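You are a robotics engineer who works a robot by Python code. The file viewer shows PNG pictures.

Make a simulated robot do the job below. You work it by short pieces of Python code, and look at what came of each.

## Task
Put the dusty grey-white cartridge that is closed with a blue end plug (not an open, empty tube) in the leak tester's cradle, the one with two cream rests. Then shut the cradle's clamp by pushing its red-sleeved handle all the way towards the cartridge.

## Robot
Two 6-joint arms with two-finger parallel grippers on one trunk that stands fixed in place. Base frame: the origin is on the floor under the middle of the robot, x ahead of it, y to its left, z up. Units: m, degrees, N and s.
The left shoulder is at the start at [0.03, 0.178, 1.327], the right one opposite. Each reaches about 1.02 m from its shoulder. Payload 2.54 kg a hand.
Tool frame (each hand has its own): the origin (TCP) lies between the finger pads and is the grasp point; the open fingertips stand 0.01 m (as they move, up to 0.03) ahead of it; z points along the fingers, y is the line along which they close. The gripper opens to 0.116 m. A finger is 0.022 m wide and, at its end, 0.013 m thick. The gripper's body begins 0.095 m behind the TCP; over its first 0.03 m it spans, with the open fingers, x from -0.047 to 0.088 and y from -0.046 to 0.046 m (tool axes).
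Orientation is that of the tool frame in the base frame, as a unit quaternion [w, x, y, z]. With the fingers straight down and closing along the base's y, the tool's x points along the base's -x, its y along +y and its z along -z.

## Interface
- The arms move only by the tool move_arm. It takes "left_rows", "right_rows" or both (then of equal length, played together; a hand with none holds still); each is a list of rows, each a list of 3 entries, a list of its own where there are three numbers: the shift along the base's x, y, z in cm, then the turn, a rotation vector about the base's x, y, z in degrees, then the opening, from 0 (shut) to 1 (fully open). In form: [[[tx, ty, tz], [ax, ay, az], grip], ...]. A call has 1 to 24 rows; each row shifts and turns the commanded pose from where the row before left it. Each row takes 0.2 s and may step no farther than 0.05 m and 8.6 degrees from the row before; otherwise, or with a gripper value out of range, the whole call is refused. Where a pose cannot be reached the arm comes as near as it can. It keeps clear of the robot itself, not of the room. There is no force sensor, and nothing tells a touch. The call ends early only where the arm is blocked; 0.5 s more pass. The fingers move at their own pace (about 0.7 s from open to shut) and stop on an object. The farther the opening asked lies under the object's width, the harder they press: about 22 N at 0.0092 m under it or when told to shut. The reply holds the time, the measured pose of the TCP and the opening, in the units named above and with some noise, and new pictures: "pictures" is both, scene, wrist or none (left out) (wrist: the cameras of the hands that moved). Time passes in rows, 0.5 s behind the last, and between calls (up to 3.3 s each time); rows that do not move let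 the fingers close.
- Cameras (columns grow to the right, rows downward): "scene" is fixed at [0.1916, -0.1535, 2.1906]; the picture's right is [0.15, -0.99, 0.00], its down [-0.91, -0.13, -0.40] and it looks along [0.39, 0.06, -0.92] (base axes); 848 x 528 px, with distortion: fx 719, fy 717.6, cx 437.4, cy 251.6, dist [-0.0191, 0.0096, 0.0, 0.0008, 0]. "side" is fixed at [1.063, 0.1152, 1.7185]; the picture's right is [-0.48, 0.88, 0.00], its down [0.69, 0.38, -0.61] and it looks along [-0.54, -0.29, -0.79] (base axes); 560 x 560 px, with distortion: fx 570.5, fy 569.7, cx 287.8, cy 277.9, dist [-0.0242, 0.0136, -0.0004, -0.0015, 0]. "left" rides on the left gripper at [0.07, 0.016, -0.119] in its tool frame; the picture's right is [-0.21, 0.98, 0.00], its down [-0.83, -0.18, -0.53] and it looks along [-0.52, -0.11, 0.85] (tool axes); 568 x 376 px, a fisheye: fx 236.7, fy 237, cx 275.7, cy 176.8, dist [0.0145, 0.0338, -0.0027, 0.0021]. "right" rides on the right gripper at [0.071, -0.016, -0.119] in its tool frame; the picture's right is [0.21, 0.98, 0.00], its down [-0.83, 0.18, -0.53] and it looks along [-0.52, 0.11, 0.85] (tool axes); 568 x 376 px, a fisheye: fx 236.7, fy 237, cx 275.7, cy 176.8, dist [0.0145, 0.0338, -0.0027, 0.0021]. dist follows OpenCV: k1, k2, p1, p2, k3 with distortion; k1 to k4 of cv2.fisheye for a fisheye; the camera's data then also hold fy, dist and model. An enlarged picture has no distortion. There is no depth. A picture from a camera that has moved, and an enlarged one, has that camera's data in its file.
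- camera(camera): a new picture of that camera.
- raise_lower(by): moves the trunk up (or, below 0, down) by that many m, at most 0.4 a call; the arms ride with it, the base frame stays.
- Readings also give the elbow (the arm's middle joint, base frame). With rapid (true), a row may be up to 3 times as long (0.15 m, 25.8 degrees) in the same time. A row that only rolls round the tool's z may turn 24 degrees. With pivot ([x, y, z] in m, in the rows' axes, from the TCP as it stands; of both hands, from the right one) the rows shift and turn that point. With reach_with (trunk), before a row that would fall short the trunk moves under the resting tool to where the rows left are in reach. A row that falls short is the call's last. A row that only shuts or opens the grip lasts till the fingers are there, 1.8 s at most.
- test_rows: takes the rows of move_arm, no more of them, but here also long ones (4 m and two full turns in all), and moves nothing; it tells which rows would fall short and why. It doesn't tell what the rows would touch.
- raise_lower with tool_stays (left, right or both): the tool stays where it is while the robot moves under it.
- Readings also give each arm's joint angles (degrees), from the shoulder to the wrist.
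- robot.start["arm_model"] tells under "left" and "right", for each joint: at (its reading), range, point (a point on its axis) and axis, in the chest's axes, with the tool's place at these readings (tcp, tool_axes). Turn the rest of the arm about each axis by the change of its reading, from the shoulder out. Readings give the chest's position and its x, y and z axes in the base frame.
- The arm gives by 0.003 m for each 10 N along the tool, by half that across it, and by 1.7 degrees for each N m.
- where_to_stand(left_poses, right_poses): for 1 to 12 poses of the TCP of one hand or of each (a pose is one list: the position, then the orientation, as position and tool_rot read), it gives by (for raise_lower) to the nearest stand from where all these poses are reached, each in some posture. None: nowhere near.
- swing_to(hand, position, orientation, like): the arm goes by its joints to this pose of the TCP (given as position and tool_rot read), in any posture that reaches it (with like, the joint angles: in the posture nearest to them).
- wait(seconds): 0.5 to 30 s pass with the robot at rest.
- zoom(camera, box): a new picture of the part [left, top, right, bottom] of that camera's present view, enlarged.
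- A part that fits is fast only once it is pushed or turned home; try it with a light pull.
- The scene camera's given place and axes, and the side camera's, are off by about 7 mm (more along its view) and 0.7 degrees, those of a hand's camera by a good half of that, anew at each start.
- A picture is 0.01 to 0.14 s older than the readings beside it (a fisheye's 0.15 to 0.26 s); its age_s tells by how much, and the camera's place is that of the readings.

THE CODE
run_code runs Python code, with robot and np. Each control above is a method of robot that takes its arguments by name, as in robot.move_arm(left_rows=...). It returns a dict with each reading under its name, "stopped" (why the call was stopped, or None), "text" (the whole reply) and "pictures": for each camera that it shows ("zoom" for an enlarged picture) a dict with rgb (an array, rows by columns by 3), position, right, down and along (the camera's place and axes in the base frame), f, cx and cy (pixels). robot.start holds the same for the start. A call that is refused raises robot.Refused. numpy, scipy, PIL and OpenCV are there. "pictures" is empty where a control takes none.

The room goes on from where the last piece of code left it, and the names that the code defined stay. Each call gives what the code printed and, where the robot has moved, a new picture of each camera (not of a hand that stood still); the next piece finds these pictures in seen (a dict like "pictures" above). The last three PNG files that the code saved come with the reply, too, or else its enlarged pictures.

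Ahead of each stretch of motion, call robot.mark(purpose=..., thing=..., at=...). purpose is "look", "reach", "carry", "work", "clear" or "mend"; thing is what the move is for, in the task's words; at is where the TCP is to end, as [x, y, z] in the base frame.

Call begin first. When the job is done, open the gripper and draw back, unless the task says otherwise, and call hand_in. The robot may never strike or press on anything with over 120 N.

Request:
begin()

```text
The code runs in /workdir/runs/start0.
time_s: 0.0
left_position: [0.4997, 0.1149, 1.2148]
left_tool_rot: [0.0, 0.0, 1.0, 0.0]
left_opening: 0.1161
left_joint angles: [-7.6, 18.6, 0.0, 127.7, 0.0, 89.9, 7.6]
left_elbow: [0.1408, 0.1643, 1.6621]
right_position: [0.4594, -0.2822, 1.2319]
right_tool_rot: [-0.001, 0.0, 1.0, 0.0]
right_opening: 0.1158
right_joint angles: [13.6, 12.3, 0.0, 126.4, 0.0, 89.9, -13.6]
right_elbow: [0.1022, -0.1993, 1.6743]
trunk travel left (down, up): [-0.375, 0.165]
chest position: [0.0027, -0.0011, 1.3253]
chest axes: [[1.0, -0.0002, -0.0025], [0.0002, 1.0, 0.0004], [0.0025, -0.0004, 1.0]]
at 0 s; pictures: scene, right, left, side
```

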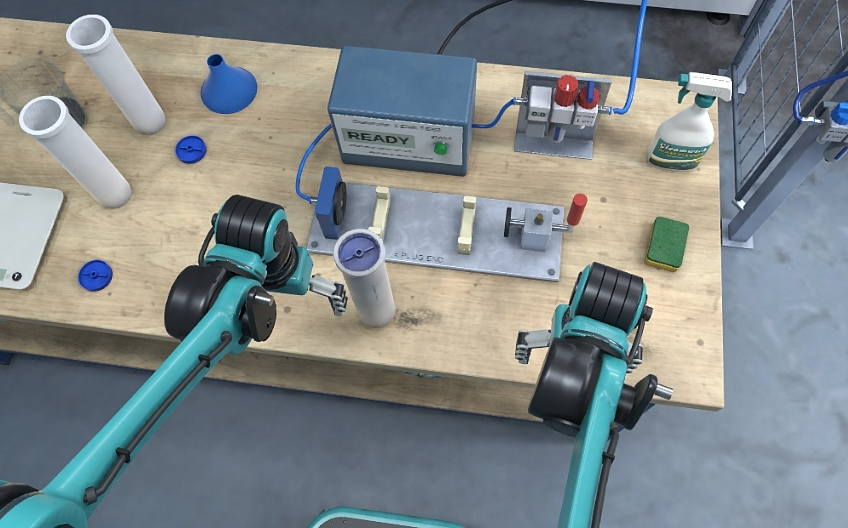

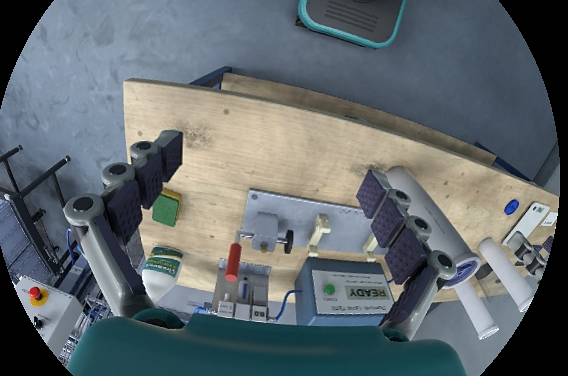

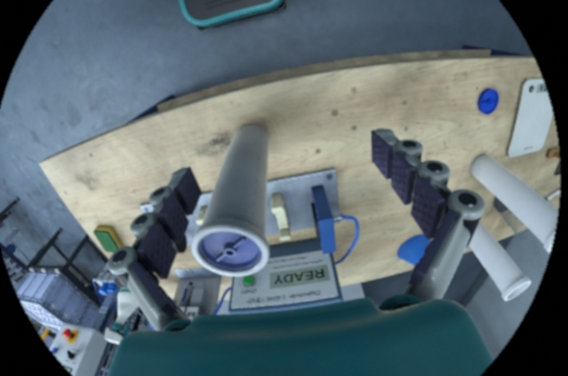

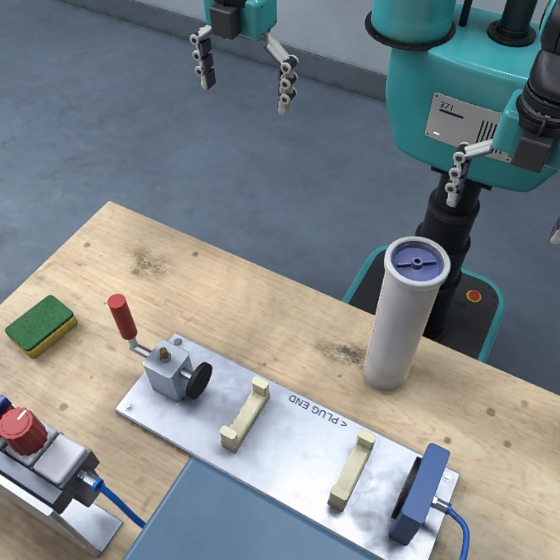

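```python
import json, numpy as np
from PIL import Image
print({k:(v if k!='pictures' else None) for k,v in robot.start.items()})
for k,p in robot.start['pictures'].items():
    print(k,{a:b for a,b in p.items() if a!='rgb'})
Z={}
Z['s1']=robot.zoom(camera='scene',box=[290,150,610,350])['pictures']['zoom']
Z['d1']=robot.zoom(camera='side',box=[90,270,290,470])['pictures']['zoom']
Z['d2']=robot.zoom(camera='side',box=[230,220,490,560])['pictures']['zoom']
for k,p in Z.items():
    print(k,p['rgb'].shape,{a:b for a,b in p.items() if a!='rgb'})
```

```text
{'stopped': None, 'text': 'time_s: 0.0\nleft_position: [0.4997, 0.1149, 1.2148]\nleft_tool_rot: [0.0, 0.0, 1.0, 0.0]\nleft_opening: 0.1161\nleft_joint angles: [-7.6, 18.6, 0.0, 127.7, 0.0, 89.9, 7.6]\nleft_elbow: [0.1408, 0.1643, 1.6621]\nright_position: [0.4594, -0.2822, 1.2319]\nright_tool_rot: [-0.001, 0.0, 1.0, 0.0]\nright_opening: 0.1158\nright_joint angles: [13.6, 12.3, 0.0, 126.4, 0.0, 89.9, -13.6]\nright_elbow: [0.1022, -0.1993, 1.6743]\ntrunk travel left (down, up): [-0.375, 0.165]\nchest position: [0.0027, -0.0011, 1.3253]\nchest axes: [[1.0, -0.0002, -0.0025], [0.0002, 1.0, 0.0004], [0.0025, -0.0004, 1.0]]', 'time_s': 0.0, 'left_position': [0.4997, 0.1149, 1.2148], 'left_tool_rot': [0.0, 0.0, 1.0, 0.0], 'left_opening': 0.1161, 'left_joint angles': [-7.6, 18.6, 0.0, 127.7, 0.0, 89.9, 7.6], 'left_elbow': [0.1408, 0.1643, 1.6621], 'right_position': [0.4594, -0.2822, 1.2319], 'right_tool_rot': [-0.001, 0.0, 1.0, 0.0], 'right_opening': 0.1158, 'right_joint angles': [13.6, 12.3, 0.0, 126.4, 0.0, 89.9, -13.6], 'right_elbow': [0.1022, -0.1993, 1.6743], 'trunk travel left (down, up)': [-0.375, 0.165], 'chest position': [0.0027, -0.0011, 1.3253], 'chest axes': [[1.0, -0.0002, -0.0025], [0.0002, 1.0, 0.0004], [0.0025, -0.0004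, 1.0]], 'pictures': None, 'arm_model': {'left': {'at': [-7.65, 18.58, 0.0, 127.73, -0.01, 89.9, 7.63], 'range': [[-129.0, 129.0], [-52.0, 84.0], [0.0, 0.0], [28.0, 167.0], [-164.0, 164.0], [-115.0, 115.0], [-172.0, 172.0]], 'point': [[0.0271, 0.1786, -0.1624], [0.0266, 0.1787, 0.0013], [0.0599, 0.1742, 0.1019], [0.1375, 0.1638, 0.3368], [0.3939, 0.1294, 0.1377], [0.493, 0.1161, 0.138], [0.4932, 0.116, 0.073]], 'axis': [[-0.0025, 0.0004, 1.0], [0.0, 0.0, 0.0], [0.0, 0.0, 0.0], [0.0, 0.0, 0.0], [-0.9911, 0.1331, -0.0026], [0.1331, 0.9911, 0.0], [-0.0042, 0.0005, 1.0]], 'slides': [False, False, False, False, False, False, False], 'tcp': [0.494, 0.1159, -0.107], 'tool_axes': [[-1.0, 0.0002, -0.0042], [0.0002, 1.0, -0.0005], [0.0042, -0.0005, -1.0]]}, 'right': {'at': [13.57, 12.29, 0.0, 126.4, 0.01, 89.91, -13.56], 'range': [[-129.0, 129.0], [-52.0, 84.0], [0.0, 0.0], [28.0, 167.0], [-164.0, 164.0], [-115.0, 115.0], [-172.0, 172.0]], 'point': [[0.0271, -0.1776, -0.1623], [0.0266, -0.1776, 0.0015], [0.0483, -0.1828, 0.1052], [0.0989, -0.1951, 0.3471], [0.3548, -0.2568, 0.1541], [0.452, -0.2803, 0.1544], [0.4523, -0.2803, 0.0894]], 'axis': [[0.0025, -0.0004, -1.0], [0.0, 0.0, 0.0], [0.0, 0.0, 0.0], [0.0, 0.0, 0.0], [0.9721, -0.2346, 0.0025], [0.2346, 0.9721, 0.0004], [0.0041, -0.0005, -1.0]], 'slides': [False, False, False, False, False, False, False], 'tcp': [0.453, -0.2804, -0.0906], 'tool_axes': [[-1.0, 0.0002, -0.0041], [0.0002, 1.0, -0.0005], [0.0041, -0.0005, -1.0]]}}}
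scene {'position': array([ 0.1916, -0.1535,  2.1906]), 'right': array([ 0.1463, -0.9892,  0.    ]), 'down': array([-0.9085, -0.1344, -0.3957]), 'along': array([ 0.3915,  0.0579, -0.9184]), 'f': 719.0, 'cx': 437.4, 'cy': 251.6, 'fy': 717.6, 'dist': array([-0.0191,  0.0096,  0.    ,  0.0008,  0.    ]), 'model': 'radial', 'age_s': 0.024}
right {'position': array([ 0.3885, -0.2974,  1.3503]), 'right': array([-2.132e-01,  9.770e-01,  8.000e-04]), 'down': array([0.827 , 0.1801, 0.5325]), 'along': array([ 0.5201,  0.1141, -0.8464]), 'f': 236.7, 'cx': 275.7, 'cy': 176.8, 'fy': 237.0, 'dist': array([ 0.0145,  0.0338, -0.0027,  0.0021]), 'model': 'fisheye', 'age_s': 0.189}
left {'position': array([0.4279, 0.1288, 1.3331]), 'right': array([ 2.152e-01,  9.765e-01, -3.000e-04]), 'down': array([ 0.8257, -0.1819,  0.5338]), 'along': array([ 0.5213, -0.1152, -0.8455]), 'f': 236.7, 'cx': 275.7, 'cy': 176.8, 'fy': 237.0, 'dist': array([ 0.0145,  0.0338, -0.0027,  0.0021]), 'model': 'fisheye', 'age_s': 0.195}
side {'position': array([1.063 , 0.1152, 1.7185]), 'right': array([-0.4779,  0.8784,  0.    ]), 'down': array([ 0.6946,  0.3778, -0.6122]), 'along': array([-0.5378, -0.2926, -0.7907]), 'f': 570.5, 'cx': 287.8, 'cy': 277.9, 'fy': 569.7, 'dist': array([-0.0242,  0.0136, -0.0004, -0.0015,  0.    ]), 'model': 'radial', 'age_s': 0.022}
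s1 (527, 848, 3) {'position': array([ 0.1916, -0.1535,  2.1906]), 'right': array([ 0.1463, -0.9892,  0.    ]), 'down': array([-0.9085, -0.1344, -0.3957]), 'along': array([ 0.3915,  0.0579, -0.9184]), 'f': 1887.1, 'cx': 391.1, 'cy': 267.5, 'age_s': 0.024}
d1 (560, 560, 3) {'position': array([1.063 , 0.1152, 1.7185]), 'right': array([-0.4779,  0.8784,  0.    ]), 'down': array([ 0.6946,  0.3778, -0.6122]), 'along': array([-0.5378, -0.2926, -0.7907]), 'f': 1588.6, 'cx': 553.0, 'cy': 21.9, 'age_s': 0.022}
d2 (560, 560, 3) {'position': array([1.063 , 0.1152, 1.7185]), 'right': array([-0.4779,  0.8784,  0.    ]), 'down': array([ 0.6946,  0.3778, -0.6122]), 'along': array([-0.5378, -0.2926, -0.7907]), 'f': 930.7, 'cx': 160.5, 'cy': 94.8, 'age_s': 0.022}
at 0 s; pictures: 002_zoom.png, 003_zoom.png, 004_zoom.png
```

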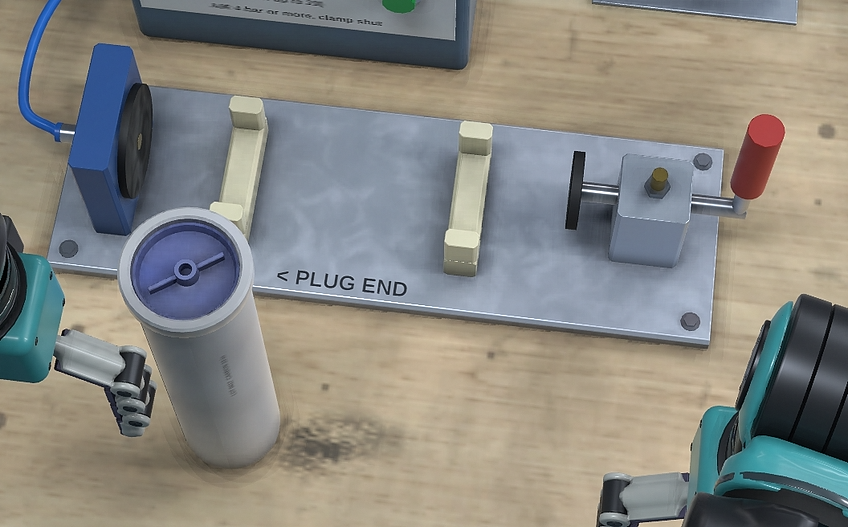

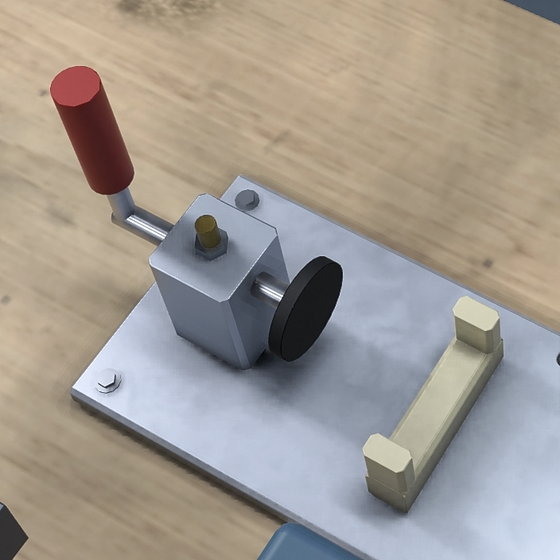

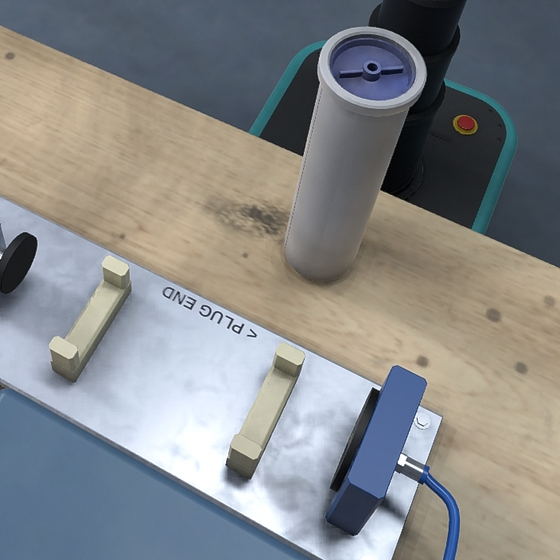

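```python
def zoom(cam,box,name):
    p=robot.zoom(camera=cam,box=box)['pictures']['zoom']; Z[name]=p
    print(name,p['rgb'].shape,p['f'],p['cx'],p['cy']); return p
zoom('scene',[295,160,455,260],'s2')
zoom('scene',[440,180,600,280],'s3')
zoom('scene',[285,222,455,335],'s4')
```

```text
s2 (527, 848, 3) 3772.7 752.0 482.4
s3 (527, 848, 3) 3775.9 -10.1 376.9
s4 (527, 848, 3) 3340.9 737.6 137.9
at 0 s; pictures: 005_zoom.png, 006_zoom.png, 007_zoom.png
```

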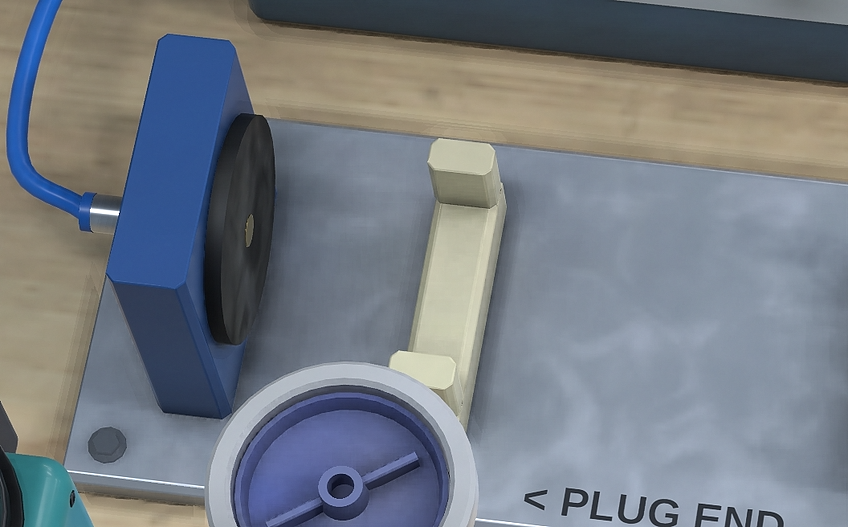

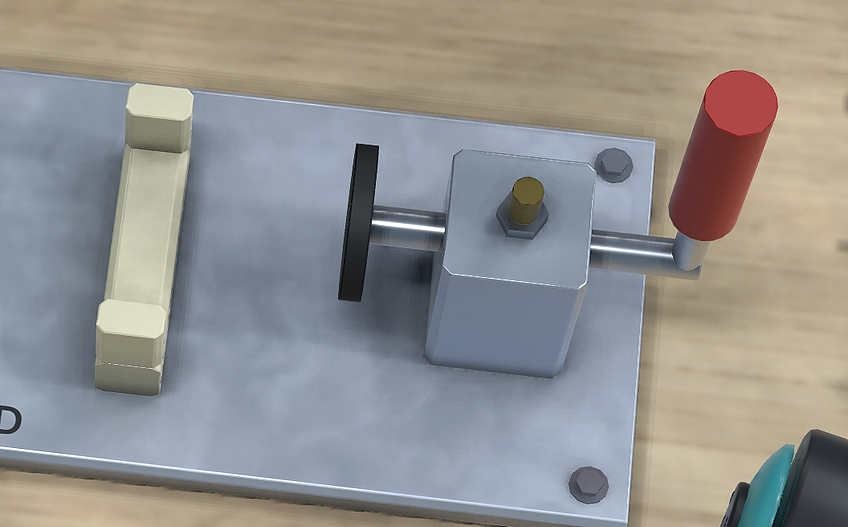

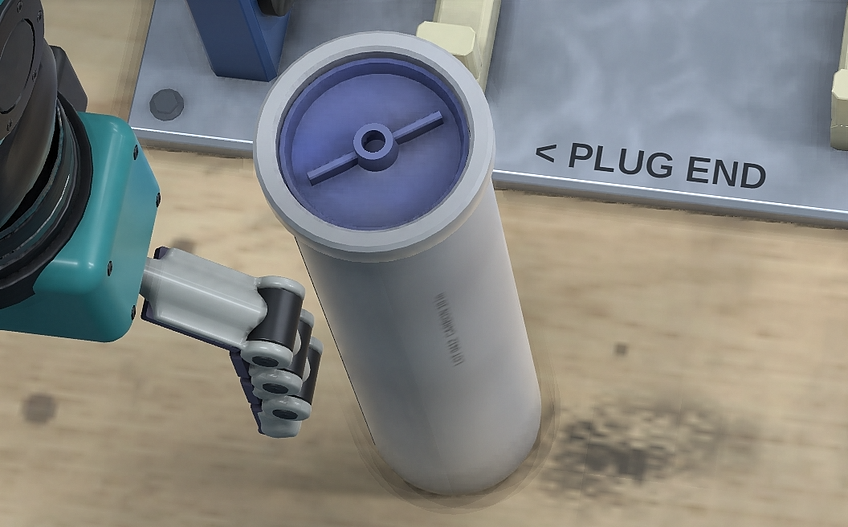

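```python
zoom('side',[315,400,475,560],'d3')
zoom('side',[325,230,495,400],'d4')
zoom('scene',[325,100,485,190],'s5')
```

```text
d3 (560, 560, 3) 1966.3 -92.9 -422.1
d4 (560, 560, 3) 1866.3 -121.9 157.6
s5 (527, 848, 3) 3805.0 595.8 829.2
at 0 s; pictures: 008_zoom.png, 009_zoom.png, 010_zoom.png
```

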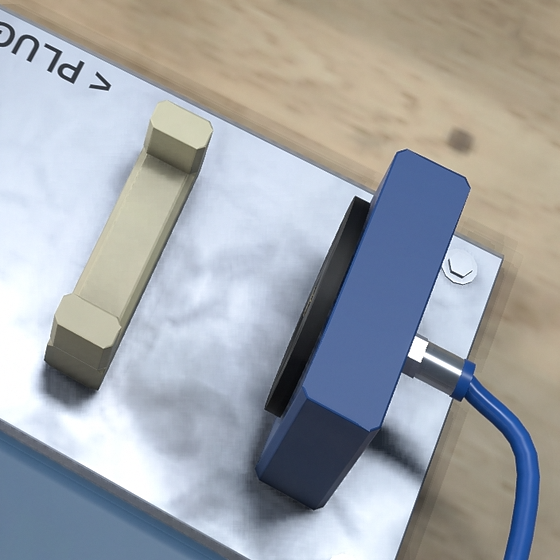

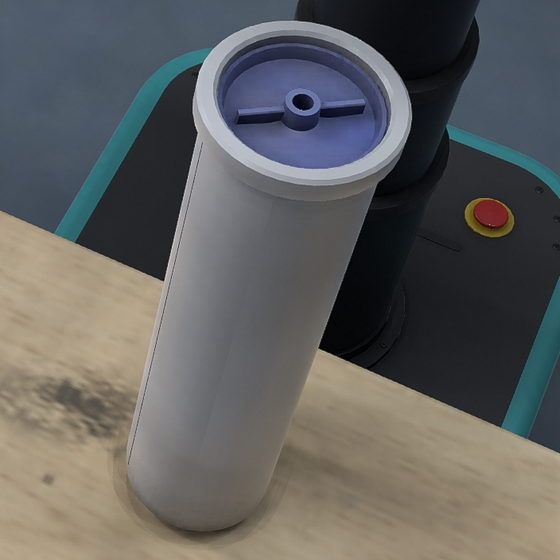

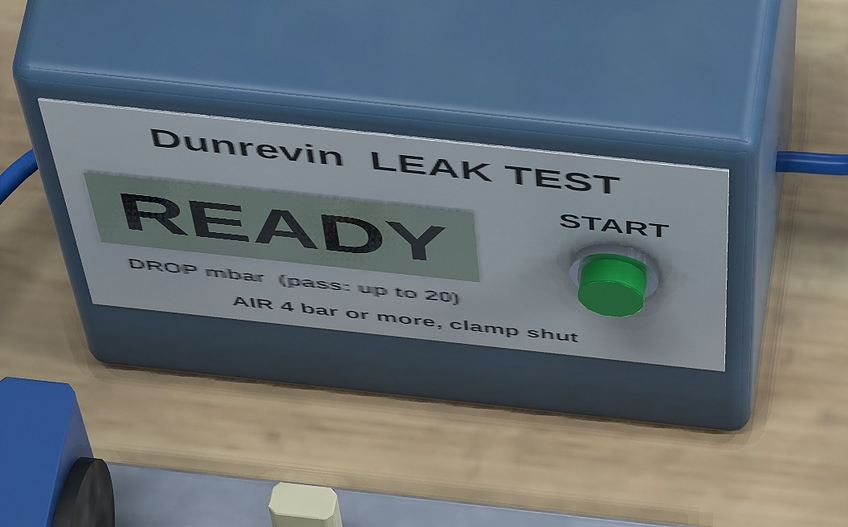

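```python
def ray(p,uv):
    import cv2
    u,v=uv
    if 'model' in p and p.get('model') in ('radial','fisheye'):
        K=np.array([[p['f'],0,p['cx']],[0,p['fy'],p['cy']],[0,0,1]])
        pts=np.array([[[u,v]]],float)
        if p['model']=='radial': x,y=cv2.undistortPoints(pts,K,np.array(p['dist'],float))[0,0]
        else: x,y=cv2.fisheye.undistortPoints(pts,K,np.array(p['dist'],float).reshape(4,1))[0,0]
    else:
        x=(u-p['cx'])/p['f']; y=(v-p['cy'])/p['f']
    d=p['right']*x+p['down']*y+p['along']
    return np.array(p['position'],float),d/np.linalg.norm(d)
def tri(obs):
    A=np.zeros((3,3));b=np.zeros(3);R=[]
    for n,uv in obs:
        o,d=ray(Z[n] if isinstance(n,str) else n,uv);M=np.eye(3)-np.outer(d,d);A+=M;b+=M@o;R.append((o,M))
    X=np.linalg.solve(A,b)
    return X,[round(float(np.linalg.norm(M@(X-o)))*1000,1) for o,M in R]
def onz(n,uv,z):
    o,d=ray(Z[n] if isinstance(n,str) else n,uv); return o+d*(z-o[2])/d[2]
np.set_printoptions(precision=4,suppress=True)
F={'handle_top':[('s3',(741,103)),('d1',(76,86))],
'brass':[('s3',(528,190)),('d1',(206,224))],
'boltNR':[('s3',(589,484)),('d1',(247,198))],
'boltFR':[('s3',(614,164)),('d1',(108,380))],
'boltNL':[('s2',(107,444)),('d3',(460,265))],
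'restR_N':[('s3',(131,318)),('d1',(477,313))],
'restR_F':[('s3',(160,102)),('d1',(387,453))],
'restL_N':[('s2',(423,368)),('d3',(181,124))],
'restL_F':[('s2',(462,157)),('d3',(87,320))],
'plug':[('s4',(374,139)),('d4',(302,101))],
'plateFR':[('s3',(655,141)),('d1',(70,394))],
'plateNR':[('s3',(629,523)),('d1',(241,176))],
'plateNL':[('s4',(130,128)),('d3',(503,257))],
}
for k,v in F.items(): print(k,*tri(v))
zoom('left',[170,110,370,290],'l1')
zoom('right',[200,170,400,300],'r1')
zoom('right',[370,150,530,300],'r2')
```

```text
handle_top [ 0.7854 -0.3058  1.0961] [7.5, 7.5]
brass [ 0.7857 -0.2464  1.0146] [7.9, 7.9]
boltNR [ 0.7206 -0.2865  0.9155] [8.9, 8.9]
boltFR [ 0.8517 -0.2857  0.9147] [8.3, 8.3]
boltNL [0.7182 0.1763 0.9065] [8.9, 8.9]
restR_N [ 0.7413 -0.1148  0.9637] [8.3, 8.3]
restR_F [ 0.8289 -0.1147  0.963 ] [7.5, 7.5]
restL_N [0.7408 0.0557 0.9609] [8.3, 8.3]
restL_F [0.8279 0.0563 0.9599] [7.5, 7.5]
plug [0.6019 0.0355 1.1825] [7.5, 7.5]
plateFR [ 0.8666 -0.3012  0.9091] [8.0, 8.0]
plateNR [ 0.7085 -0.3015  0.9119] [10.0, 10.0]
plateNL [0.7059 0.1902 0.9046] [9.6, 9.6]
l1 (568, 568, 3) 586.7 302.1 212.8
r1 (568, 568, 3) 571.7 206.8 114.2
r2 (568, 568, 3) 401.2 -169.1 140.3
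at 0 s; pictures: 011_zoom.png, 012_zoom.png, 013_zoom.png
```

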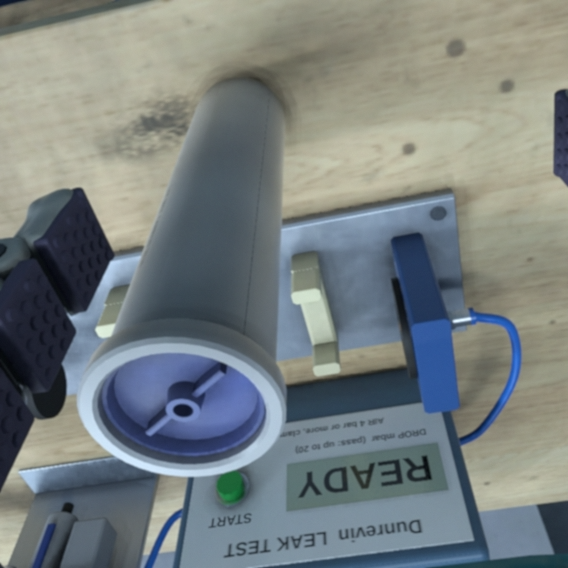

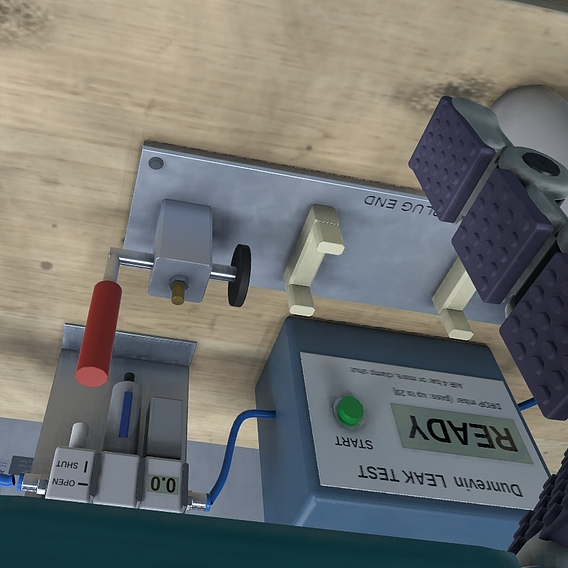

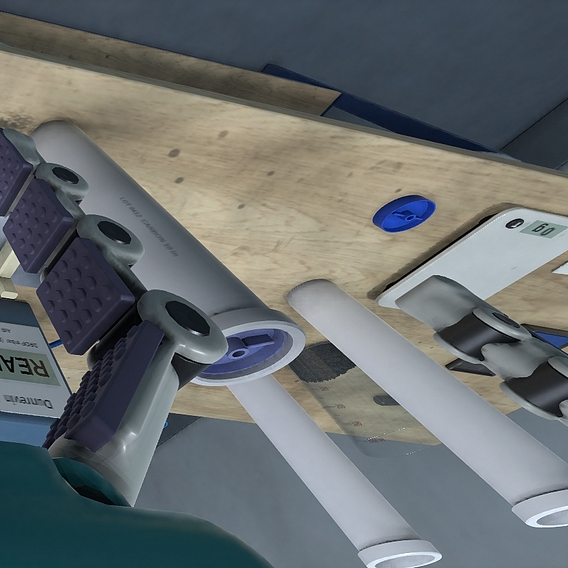

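```python
from scipy.optimize import least_squares
from scipy.spatial.transform import Rotation as Rot
F['boltNL'].append(('l1',(437,213)));F['restL_N'].append(('l1',(305,293)));F['restL_F']+= [('l1',(326,367)),('r1',(460,333))]
F['plug']+=[('l1',(183,409)),('r2',(238,352))];F['plateNL'].append(('l1',(453,191)))
F['boltNR'].append(('r1',(155,163)));F['handle_top'].append(('r1',(91,376)));F['brass'].append(('r1',(178,299)))
F['restR_N'].append(('r1',(331,244)));F['restR_F'].append(('r1',(301,309)));F['plateNR'].append(('r1',(143,146)))
F['start']=[('s5',(611,298)),('l1',(231,489)),('r1',(349,411))]
for k in ['l1','r1','r2']: print({a:b for a,b in Z[k].items() if a!='rgb'})
def camof(n): return {'s':'scene','d':'side','l':'left','r':'right'}[n[0]]
def proj(p,X,dp=np.zeros(6)):
    R=np.stack([p['right'],p['down'],p['along']],1)
    R=Rot.from_rotvec(dp[3:]).as_matrix()@R
    c=R.T@(np.asarray(X)-(p['position']+dp[:3]))
    return np.array([p['cx']+p['f']*c[0]/c[2],p['cy']+p['f']*c[1]/c[2]])
def BA(F,extra=None,verbose=True):
    names=list(F);cams=['scene','side','left','right']
    X0=np.array([tri(F[k])[0] for k in names])
    def unpack(v): return {c:v[6*i:6*i+6] for i,c in enumerate(cams)},{k:v[24+3*i:27+3*i] for i,k in enumerate(names)}
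    def res(v):
        C,P=unpack(v);r=[]
        for k in names:
            for n,uv in F[k]:
                p=Z[n];sig={'scene':0.35/719,'side':0.35/570,'left':0.5/237,'right':0.5/237}[camof(n)]*p['f']
                r+=list((proj(p,P[k],C[camof(n)])-uv)/sig)
        for c in cams:
            s=1 if c in('scene','side') else 0.55
            r+=list(C[c][:3]/(0.005*s))+list(C[c][3:]/np.radians(0.45*s))
        for grp in (['boltNR','boltFR','boltNL'],['restR_N','restR_F','restL_N','restL_F'],['plateFR','plateNR','plateNL']):
            for k in grp[1:]: r.append((P[k][2]-P[grp[0]][2])/0.0005)
        if extra: r+=list(extra(C,P))
        return np.array(r)
    s=least_squares(res,np.r_[np.zeros(24),X0.ravel()],loss='soft_l1',f_scale=2)
    C,P=unpack(s.x)
    cov=np.linalg.inv(s.jac.T@s.jac);sd=np.sqrt(np.diag(cov))
    if verbose:
        print('cost',s.cost)
        for c in cams: print(c,C[c][:3]*1000,np.degrees(C[c][3:]))
        for i,k in enumerate(names): print(k,P[k],(sd[24+3*i:27+3*i]*1000).round(1),[np.round(proj(Z[n],P[k],C[camof(n)])-uv,1).tolist() for n,uv in F[k]])
    return C,P
C,P=BA(F)
```

```text
{'position': array([0.4279, 0.1288, 1.3331]), 'right': array([ 0.2152,  0.9765, -0.0003]), 'down': array([ 0.8257, -0.1819,  0.5338]), 'along': array([ 0.5213, -0.1152, -0.8455]), 'f': 586.7, 'cx': 302.1, 'cy': 212.8, 'age_s': 0.195}
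{'position': array([ 0.3885, -0.2974,  1.3503]), 'right': array([-0.2132,  0.977 ,  0.0008]), 'down': array([0.827 , 0.1801, 0.5325]), 'along': array([ 0.5201,  0.1141, -0.8464]), 'f': 571.7, 'cx': 206.8, 'cy': 114.2, 'age_s': 0.189}
{'position': array([ 0.3885, -0.2974,  1.3503]), 'right': array([-0.2132,  0.977 ,  0.0008]), 'down': array([0.827 , 0.1801, 0.5325]), 'along': array([ 0.5201,  0.1141, -0.8464]), 'f': 401.2, 'cx': -169.1, 'cy': 140.3, 'age_s': 0.189}
cost 29.634741546838196
scene [-6.1236  2.8829  1.9852] [ 0.9455  0.0826 -0.5722]
side [-3.6259  2.9038 -0.6663] [-0.038   0.0515  0.2337]
left [ 1.3002 -1.3568  1.7637] [ 0.4941 -0.2305 -0.2331]
right [ 1.3877 -0.3649 -2.231 ] [-0.222   0.272   0.2497]
handle_top [ 0.7806 -0.2972  1.0952] [2.9 2.6 3.1] [[-0.3, -0.1], [-0.3, -0.2], [0.5, -0.3]]
brass [ 0.7807 -0.237   1.0147] [3.  2.5 3.6] [[-0.4, 0.4], [-0.0, 0.0], [-0.3, 0.3]]
boltNR [ 0.7155 -0.2763  0.9152] [3.  2.7 4.2] [[0.9, 0.1], [0.4, 0.6], [-0.2, -0.7]]
boltFR [ 0.8463 -0.2755  0.9151] [3.4 2.8 4.2] [[-0.2, -0.2], [-0.0, -0.1]]
boltNL [0.7148 0.1853 0.915 ] [2.8 2.8 4.2] [[1.2, -2.5], [0.2, -0.7], [0.9, -1.2]]
restR_N [ 0.7364 -0.1049  0.9654] [2.8 2.4 3.8] [[-0.2, 1.5], [0.0, 0.1], [-0.6, 1.9]]
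restR_F [ 0.8242 -0.105   0.9656] [3.  2.5 3.8] [[0.3, 0.0], [-0.0, 0.2], [0.4, -0.6]]
restL_N [0.7365 0.0651 0.9654] [2.8 2.5 3.8] [[0.3, 1.3], [-0.1, -0.1], [1.0, 1.5]]
restL_F [0.8236 0.0654 0.9655] [3.  2.5 3.8] [[0.8, -0.2], [0.1, -0.2], [1.3, 0.4], [-0.2, -0.7]]
plug [0.5984 0.0439 1.1852] [2.3 2.2 2.6] [[-0.1, 0.1], [0.5, 0.2], [-0.6, -0.1], [-0.3, 0.3]]
plateFR [ 0.8612 -0.2907  0.9105] [3.4 2.9 4.3] [[0.2, -2.1], [0.3, -0.6]]
plateNR [ 0.703  -0.2911  0.9108] [3.  2.8 4.3] [[-2.2, 2.2], [-0.7, 0.5], [-1.3, 0.2]]
plateNL [0.7018 0.1999 0.9106] [2.8 2.8 4.3] [[-1.1, 1.9], [-0.4, 0.3], [-0.2, 1.9]]
start [ 0.8888 -0.0399  1.0246] [3.6 2.6 4. ] [[0.6, -3.3], [-2.5, -1.9], [4.3, -0.7]]
at 0 s; pictures: none, as the robot has not moved
```

```python
import cv2
def corr(p,dp):
    q=dict(p);R=Rot.from_rotvec(dp[3:]).as_matrix()
    for k in('right','down','along'): q[k]=R@p[k]
    q['position']=p['position']+dp[:3];return q
def cz(n): return corr(Z[n],C[camof(n)])
def ctri(obs): return tri([(cz(n),uv) for n,uv in obs])
def onplane(n,uv,ax,val):
    o,d=ray(cz(n) if isinstance(n,str) else n,uv); return o+d*(val-o[ax])/d[ax]
def circ(c,r,ax,n=90):
    t=np.linspace(0,2*np.pi,n);a=[i for i in range(3) if i!=ax]
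    X=np.tile(np.array(c,float),(n,1));X[:,a[0]]+=r*np.cos(t);X[:,a[1]]+=r*np.sin(t);return X
def overlay(p,curves,fn,s=2):
    im=cv2.resize(np.ascontiguousarray(p['rgb']),None,fx=s,fy=s,interpolation=cv2.INTER_CUBIC)
    for X in curves:
        uv=np.array([proj(p,x) for x in X]);uv=(uv+0.5)*s-0.5
        cv2.polylines(im,[np.round(uv*16).astype(np.int32)],False,(255,0,0),1,cv2.LINE_AA,4)
    Image.fromarray(im).save(fn)
# top ring
for n,pts in {'s4':[(257,140),(495,140),(378,31),(376,253)],'d4':[(196,92),(411,112),(296,21),(312,186)]}.items():
    for z in (1.185,): print(n,[onplane(n,uv,2,z) for uv in pts])
print('seal centre',onplane('s2',(250,231),0,0.780))
print('pad',[onplane('s3',uv,2,0.975) for uv in [(356,145),(379,145),(339,299),(362,301)]])
print('block top',[onplane('s3',uv,2,1.0) for uv in [(455,150),(595,163),(443,272),(587,288)]])
print('rest floor R', onplane('s3',(160,151),0,0.817),'L',onplane('s2',(465,206),0,0.817))
print('post R far top', [onplane('s3',uv,2,0.9655) for uv in [(160,85),(160,119),(126,102),(193,104)]])
print('post R near top', [onplane('s3',uv,2,0.9655) for uv in [(131,301),(131,336)]])
print('blue', ctri([('s2',(163,35)),('d3',(303,390))]),ctri([('s2',(110,278)),('d3',(468,180))]))
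print('blue top',[onplane('s2',uv,2,1.02) for uv in [(163,35),(232,41),(110,278),(184,287)]])
print('tester', ctri([('s5',(728,169)),('r1',(323,489))]),ctri([('s5',(724,371)),('r1',(300,352))]),ctri([('s5',(39,98)),('l1',(470,530))]))
cx_,cy_=0.5984,0.0439
cur=[circ((cx_,cy_,1.185),0.0365,2)]+[circ((cx_,cy_,z),0.033,2) for z in (0.915,1.0,1.1)]
overlay(cz('s4'),cur,'o1.png');overlay(cz('d4'),cur,'o2.png');overlay(cz('l1'),cur,'o3.png')
```

```text
s4 [array([0.5932, 0.0821, 1.185 ]), array([0.6034, 0.0043, 1.185 ]), array([0.6374, 0.0496, 1.185 ]), array([0.559 , 0.0361, 1.185 ])]
d4 [array([0.6131, 0.0076, 1.185 ]), array([0.5839, 0.0807, 1.185 ]), array([0.5618, 0.0274, 1.185 ]), array([0.6336, 0.0609, 1.185 ])]
seal centre [0.78   0.1359 0.9725]
pad [array([ 0.8111, -0.1773,  0.975 ]), array([ 0.8121, -0.1855,  0.975 ]), array([ 0.7496, -0.1773,  0.975 ]), array([ 0.7499, -0.1854,  0.975 ])]
block top [array([ 0.8007, -0.2115,  1.    ]), array([ 0.8019, -0.2606,  1.    ]), array([ 0.7529, -0.2115,  1.    ]), array([ 0.7533, -0.2615,  1.    ])]
rest floor R [ 0.817  -0.1064  0.9406] L [0.817  0.0658 0.9389]
post R far top [array([ 0.8313, -0.104 ,  0.9655]), array([ 0.8174, -0.1057,  0.9655]), array([ 0.8227, -0.0926,  0.9655]), array([ 0.825 , -0.1169,  0.9655])]
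post R near top [array([ 0.7437, -0.1041,  0.9655]), array([ 0.7301, -0.1058,  0.9655])]
blue (array([0.8265, 0.1552, 1.0312]), [12.4, 12.4]) (array([0.7309, 0.1687, 1.0236]), [0.1, 0.1])
blue top [array([0.8303, 0.1706, 1.02  ]), array([0.831 , 0.1456, 1.02  ]), array([0.7325, 0.1697, 1.02  ]), array([0.7324, 0.1434, 1.02  ])]
tester (array([ 0.9011, -0.0793,  1.0942]), [0.2, 0.2]) (array([ 0.9032, -0.0798,  0.9557]), [0.4, 0.4]) (array([0.9084, 0.1608, 1.0795]), [2.7, 2.7])
at 0 s; pictures: o1.png, o2.png, o3.png
```

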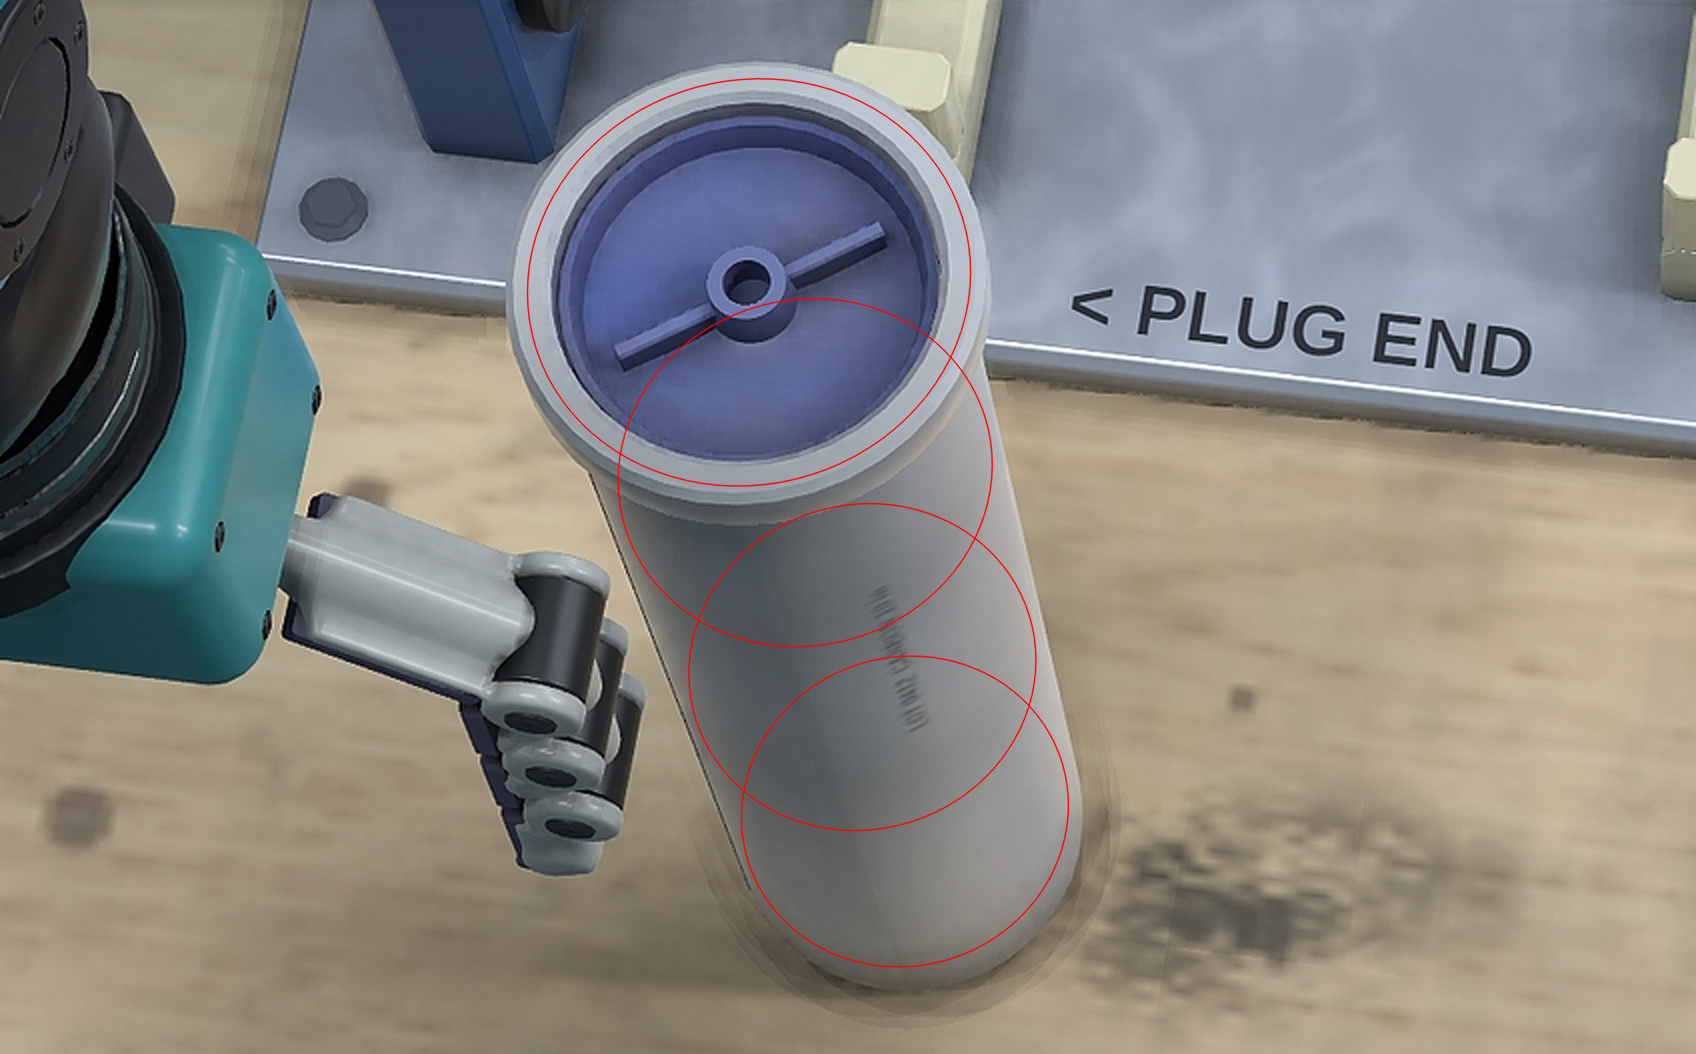

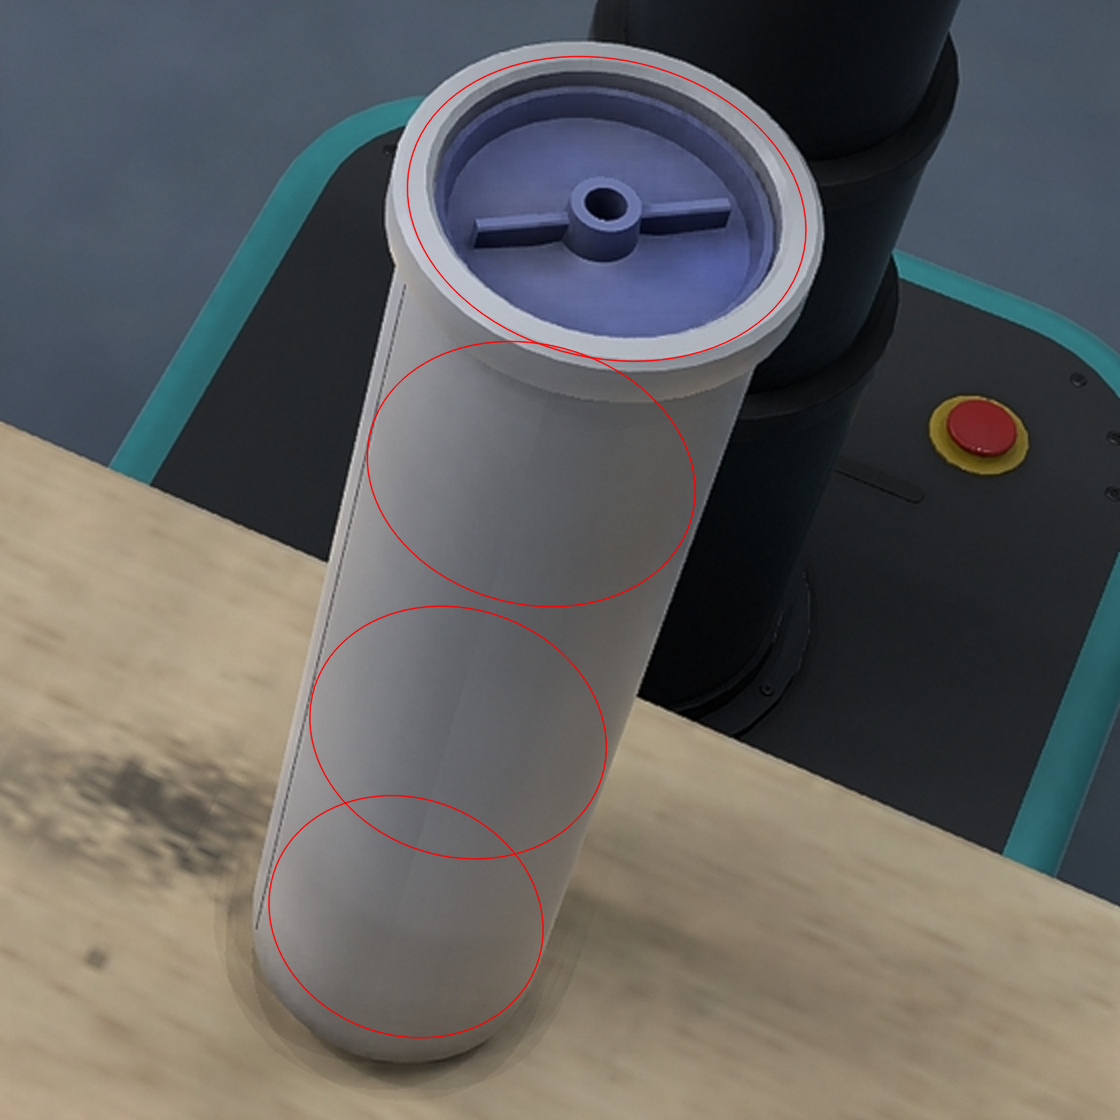

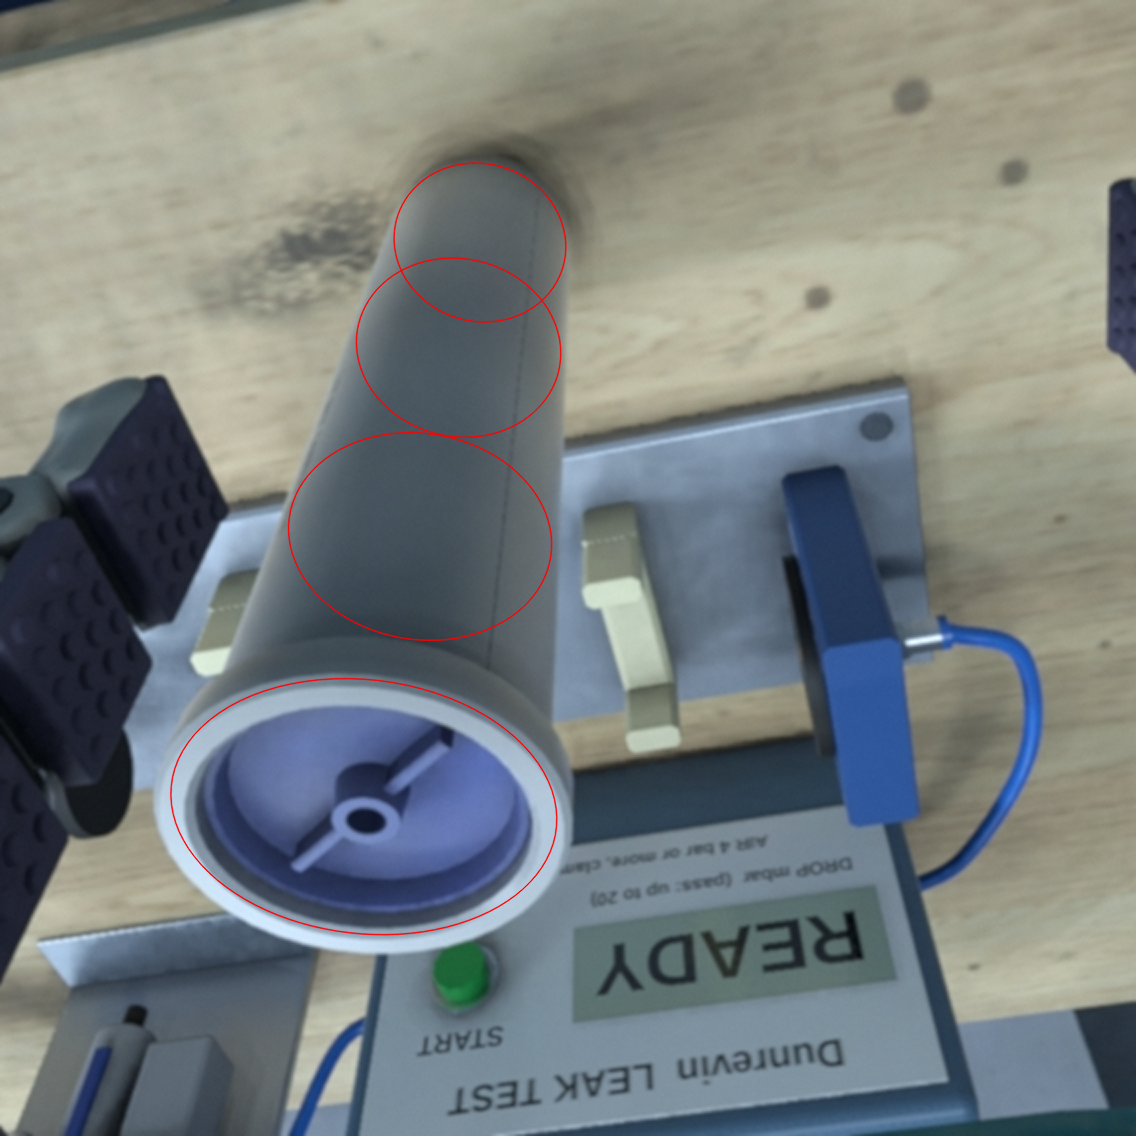

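```python
print('knots',ctri([('l1',(408,148)),('d2',(422,361))]),ctri([('l1',(456,47)),('d2',(494,315))]),ctri([('l1',(506,86)),('d2',(548,367))]),ctri([('s4',(620,348)),('d4',(48,479))]))
def q2R(q): return Rot.from_quat([q[1],q[2],q[3],q[0]])
def R2q(R): q=R.as_quat(); return [q[3],q[0],q[1],q[2]]
def Rx(a): return Rot.from_euler('x',a,degrees=True)
def Ry(a): return Rot.from_euler('y',a,degrees=True)
def Rz(a): return Rot.from_euler('z',a,degrees=True)
R0=q2R([0,0,1,0])
cmd={'p':np.array(robot.start['right_position']),'R':q2R(robot.start['right_tool_rot'])}
def ease(n,a=0.25):
    t=np.linspace(0,1,2001);v=np.minimum(1,np.minimum(t,1-t)/a);v=np.sin(v*np.pi/2)**1.0
    s=np.r_[0,np.cumsum((v[1:]+v[:-1])/2)];s/=s[-1]
    return np.interp(np.arange(1,n+1)/n,t,s)
def bez(Pts,t):
    Q=[np.array(p,float) for p in Pts]
    while len(Q)>1: Q=[(1-t)*a+t*b for a,b in zip(Q[:-1],Q[1:])]
    return Q[0]
def mkrows(poses,start=None):
    p,R=start or (cmd['p'],cmd['R']);rows=[]
    for p1,R1,g in poses:
        rows.append([[float(x) for x in (np.array(p1)-p)*100],[float(x) for x in (R1*R.inv()).as_rotvec(degrees=True)],float(g)]);p,R=np.array(p1),R1
    return rows
def stats(rows): return len(rows),max(np.linalg.norm(r[0]) for r in rows),max(np.linalg.norm(r[1]) for r in rows)
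def go(poses,pictures='both'):
    rows=mkrows(poses);r=robot.move_arm(right_rows=rows,pictures=pictures)
    cmd['p'],cmd['R']=np.array(poses[-1][0]),poses[-1][1]
    print('stopped',r['stopped']);print(r['text'])
    print('err mm',(np.array(r['right_position'])-cmd['p'])*1000,'deg',(q2R(r['right_tool_rot'])*cmd['R'].inv()).as_rotvec(degrees=True))
    return r
psi=70
Rpl=Rz(-90)*R0
Rg=Rz(psi-90)*Rx(90)*Rpl
print(Rg.as_matrix(),Rpl.as_matrix())
zd=Rg.apply([0,0,1])
G=np.array([0.5984,0.0439,1.043])
pre=G-0.085*zd
pA=[(bez([cmd['p'],cmd['p']+[0.02,0.05,-0.07],pre-0.08*zd+[0,0,0.005],pre],t),Rz((psi-90)*t)*Rx(90*t)*Rz(-90*t)*R0,1) for t in ease(22,0.2)]
rA=mkrows(pA);print(stats(rA));print(robot.test_rows(right_rows=rA)['text'])
hover=np.array([0.780,-0.02,1.06])
allp=[pA[i] for i in (3,7,11,15,21)]+[(G,Rg,1),(G+[0,0,0.03],Rg,1)]+[(G+[0,0,0.05]+(hover-G-[0,0,0.05])*t,Rz((psi-90)*(1-t))*Rx(90*(1-t))*Rpl,1) for t in (0.25,0.5,0.75,1)]+[(np.array([0.78,-0.02,0.975]),Rpl,1),(np.array([0.78,-0.05,1.13]),Rpl,1),(np.array([0.78,-0.33,1.13]),Rx(25)*Rpl,0),(np.array([0.78,-0.33,1.04]),Rx(25)*Rpl,0),(np.array([0.78,-0.28,1.04]),Rx(25)*Rpl,0)]
print(robot.test_rows(right_rows=mkrows(allp))['text'])
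```

```text
knots (array([0.6573, 0.169 , 0.8999]), [0.4, 0.4]) (array([0.582 , 0.2139, 0.9004]), [0.8, 0.8]) (array([0.6164, 0.2579, 0.9112]), [10.5, 10.5]) (array([ 0.637 , -0.0186,  0.899 ]), [0.5, 0.5])
[[ 0.      0.9397  0.342 ]
 [ 0.     -0.342   0.9397]
 [ 1.      0.     -0.    ]] [[-0.  1.  0.]
 [ 1.  0.  0.]
 [ 0.  0. -1.]]
(22, np.float64(2.0243797648720094), np.float64(7.52832100016843))
right hand would fall short: row 15, 16, 17, 18, 19, 20, 22 (row 15: joint 3 at its end (1 is at the shoulder); short by 0.008 m and 3.0 degrees; the last pose is in reach with the trunk moved by -0.2 m; with reach_with the robot looks for a place from which the rows are in reach)
right hand would fall short: row 4, 5, 6, 7, 8, 12, 14, 15, 16 (row 4: joint 3 at its end (1 is at the shoulder); short by 0.024 m and 9.0 degrees; the last pose is in reach with the trunk moved by -0.05 m; with reach_with the robot looks for a place from which the rows are in reach)
at 0 s; pictures: scene, side
```

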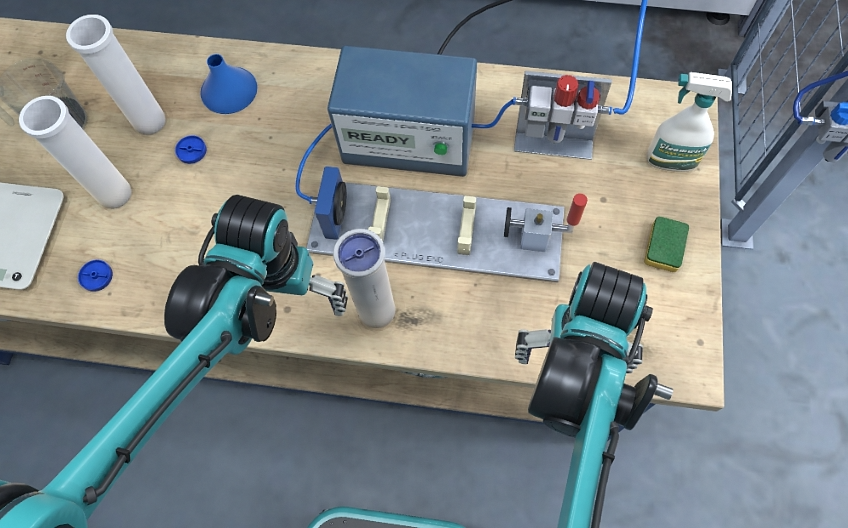

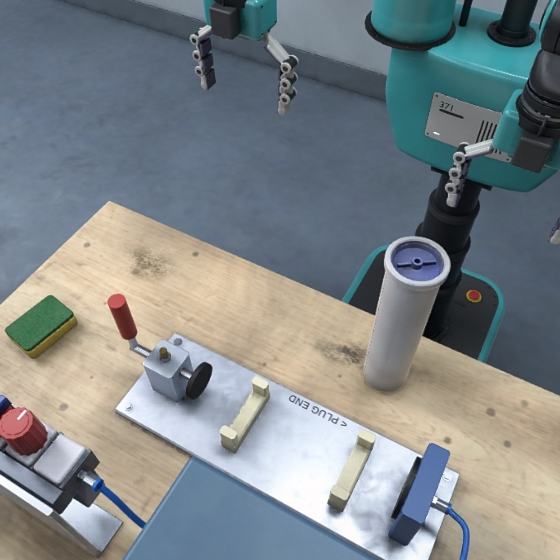

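```python
al,be=15,15
Rg=Rx(90-al)*Rpl
zd=Rg.apply([0,0,1]);print(zd)
G=np.array([0.5984,0.0439,1.043])
pre=G-0.085*zd
pA=[(bez([cmd['p'],cmd['p']+[0.06,0.04,-0.05],pre-0.09*zd,pre],t),Rx((90-al)*t)*Rz(-90*t)*R0,1) for t in ease(20,0.22)]
rA=mkrows(pA);print(stats(rA));print(robot.test_rows(right_rows=rA)['text'])
def Rc(t): return Ry(-be*t)*Rx(-90*t)*Rg
Rp=Rc(1);Rh=Ry(-be)*Rx(20)*Rpl
allp=[pA[i] for i in (3,7,11,15,19)]+[(G,Rg,1),(G+[0,0,0.03],Rg,1)]+[(G+[0,0,0.05]+(hover-G-[0,0,0.05])*t,Rc(t),1) for t in (0.25,0.5,0.75,1)]+[(np.array([0.78,-0.02,0.975]),Rp,1),(np.array([0.76,-0.05,1.13]),Rp,1),(np.array([0.76,-0.33,1.13]),Rh,0),(np.array([0.78,-0.33,1.04]),Rh,0),(np.array([0.78,-0.28,1.04]),Rh,0)]
print(robot.test_rows(right_rows=mkrows(allp))['text'])
def ik(p,R,dz=0):
    z=R.apply([0,0,1]);w=np.array(p)-0.245*z;s=np.array([0.0293,-0.1787,1.3268+dz]);d=w-s
    j1=np.arctan2(d[1],d[0]);r=np.hypot(d[0],d[1])-0.1;D=np.hypot(r,d[2]);a,b=0.3535,0.3264
    L=np.degrees(np.arctan2(r,d[2]));A=np.degrees(np.arccos((a*a+D*D-b*b)/(2*a*D)));B=np.degrees(np.arccos((b*b+D*D-a*a)/(2*b*D)))
    return np.round([-np.degrees(j1),L-A,L+B,np.degrees(np.arccos(z@[np.cos(j1),np.sin(j1),0])),D*100],1)
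for p,R,g in allp: print(p,ik(p,R))
```

```text
[ 0.      0.9659 -0.2588]
(20, np.float64(2.212696353402514), np.float64(6.971463247923815))
every row is in reach
every row is in reach
[ 0.486  -0.2606  1.2081] [ 15.6  20.5 129.9  92.9  39.4]
[ 0.5308 -0.2089  1.1621] [ 16.4  34.8 137.3  97.7  42.6]
[ 0.5694 -0.1448  1.1159] [ 14.9  50.3 145.1 100.7  46.1]
[ 0.5938 -0.077   1.079 ] [ 11.9  65.6 151.7 100.7  49.8]
[ 0.5984 -0.0382  1.065 ] [  9.6  74.  155.1  99.3  51.7]
[0.5984 0.0439 1.043 ] [  1.4  76.7 157.4  91.4  51.8]
[0.5984 0.0439 1.073 ] [  1.4  72.2 156.   91.4  50.6]
[0.6438 0.0279 1.0848] [ -1.2  61.4 143.5  86.8  51.3]
[0.6892 0.012  1.0765] [ -6.2  58.2 133.9  80.4  53.7]
[ 0.7346 -0.004   1.0683] [-12.2  61.  126.   77.5  57.4]
[ 0.78 -0.02  1.06] [-17.9  71.4 117.6  80.9  62.6]
[ 0.78  -0.02   0.975] [-17.9  81.4 122.7  80.9  63.6]
[ 0.76 -0.05  1.13] [-16.   59.6 116.8  80.3  59.7]
[ 0.76 -0.33  1.13] [ 19.3  62.8 114.6  83.3  61.2]
[ 0.78 -0.33  1.04] [ 18.8  75.4 118.1  83.1  63.3]
[ 0.78 -0.28  1.04] [ 15.   72.5 121.5  81.6  61.9]
at 0 s; pictures: scene, side
```

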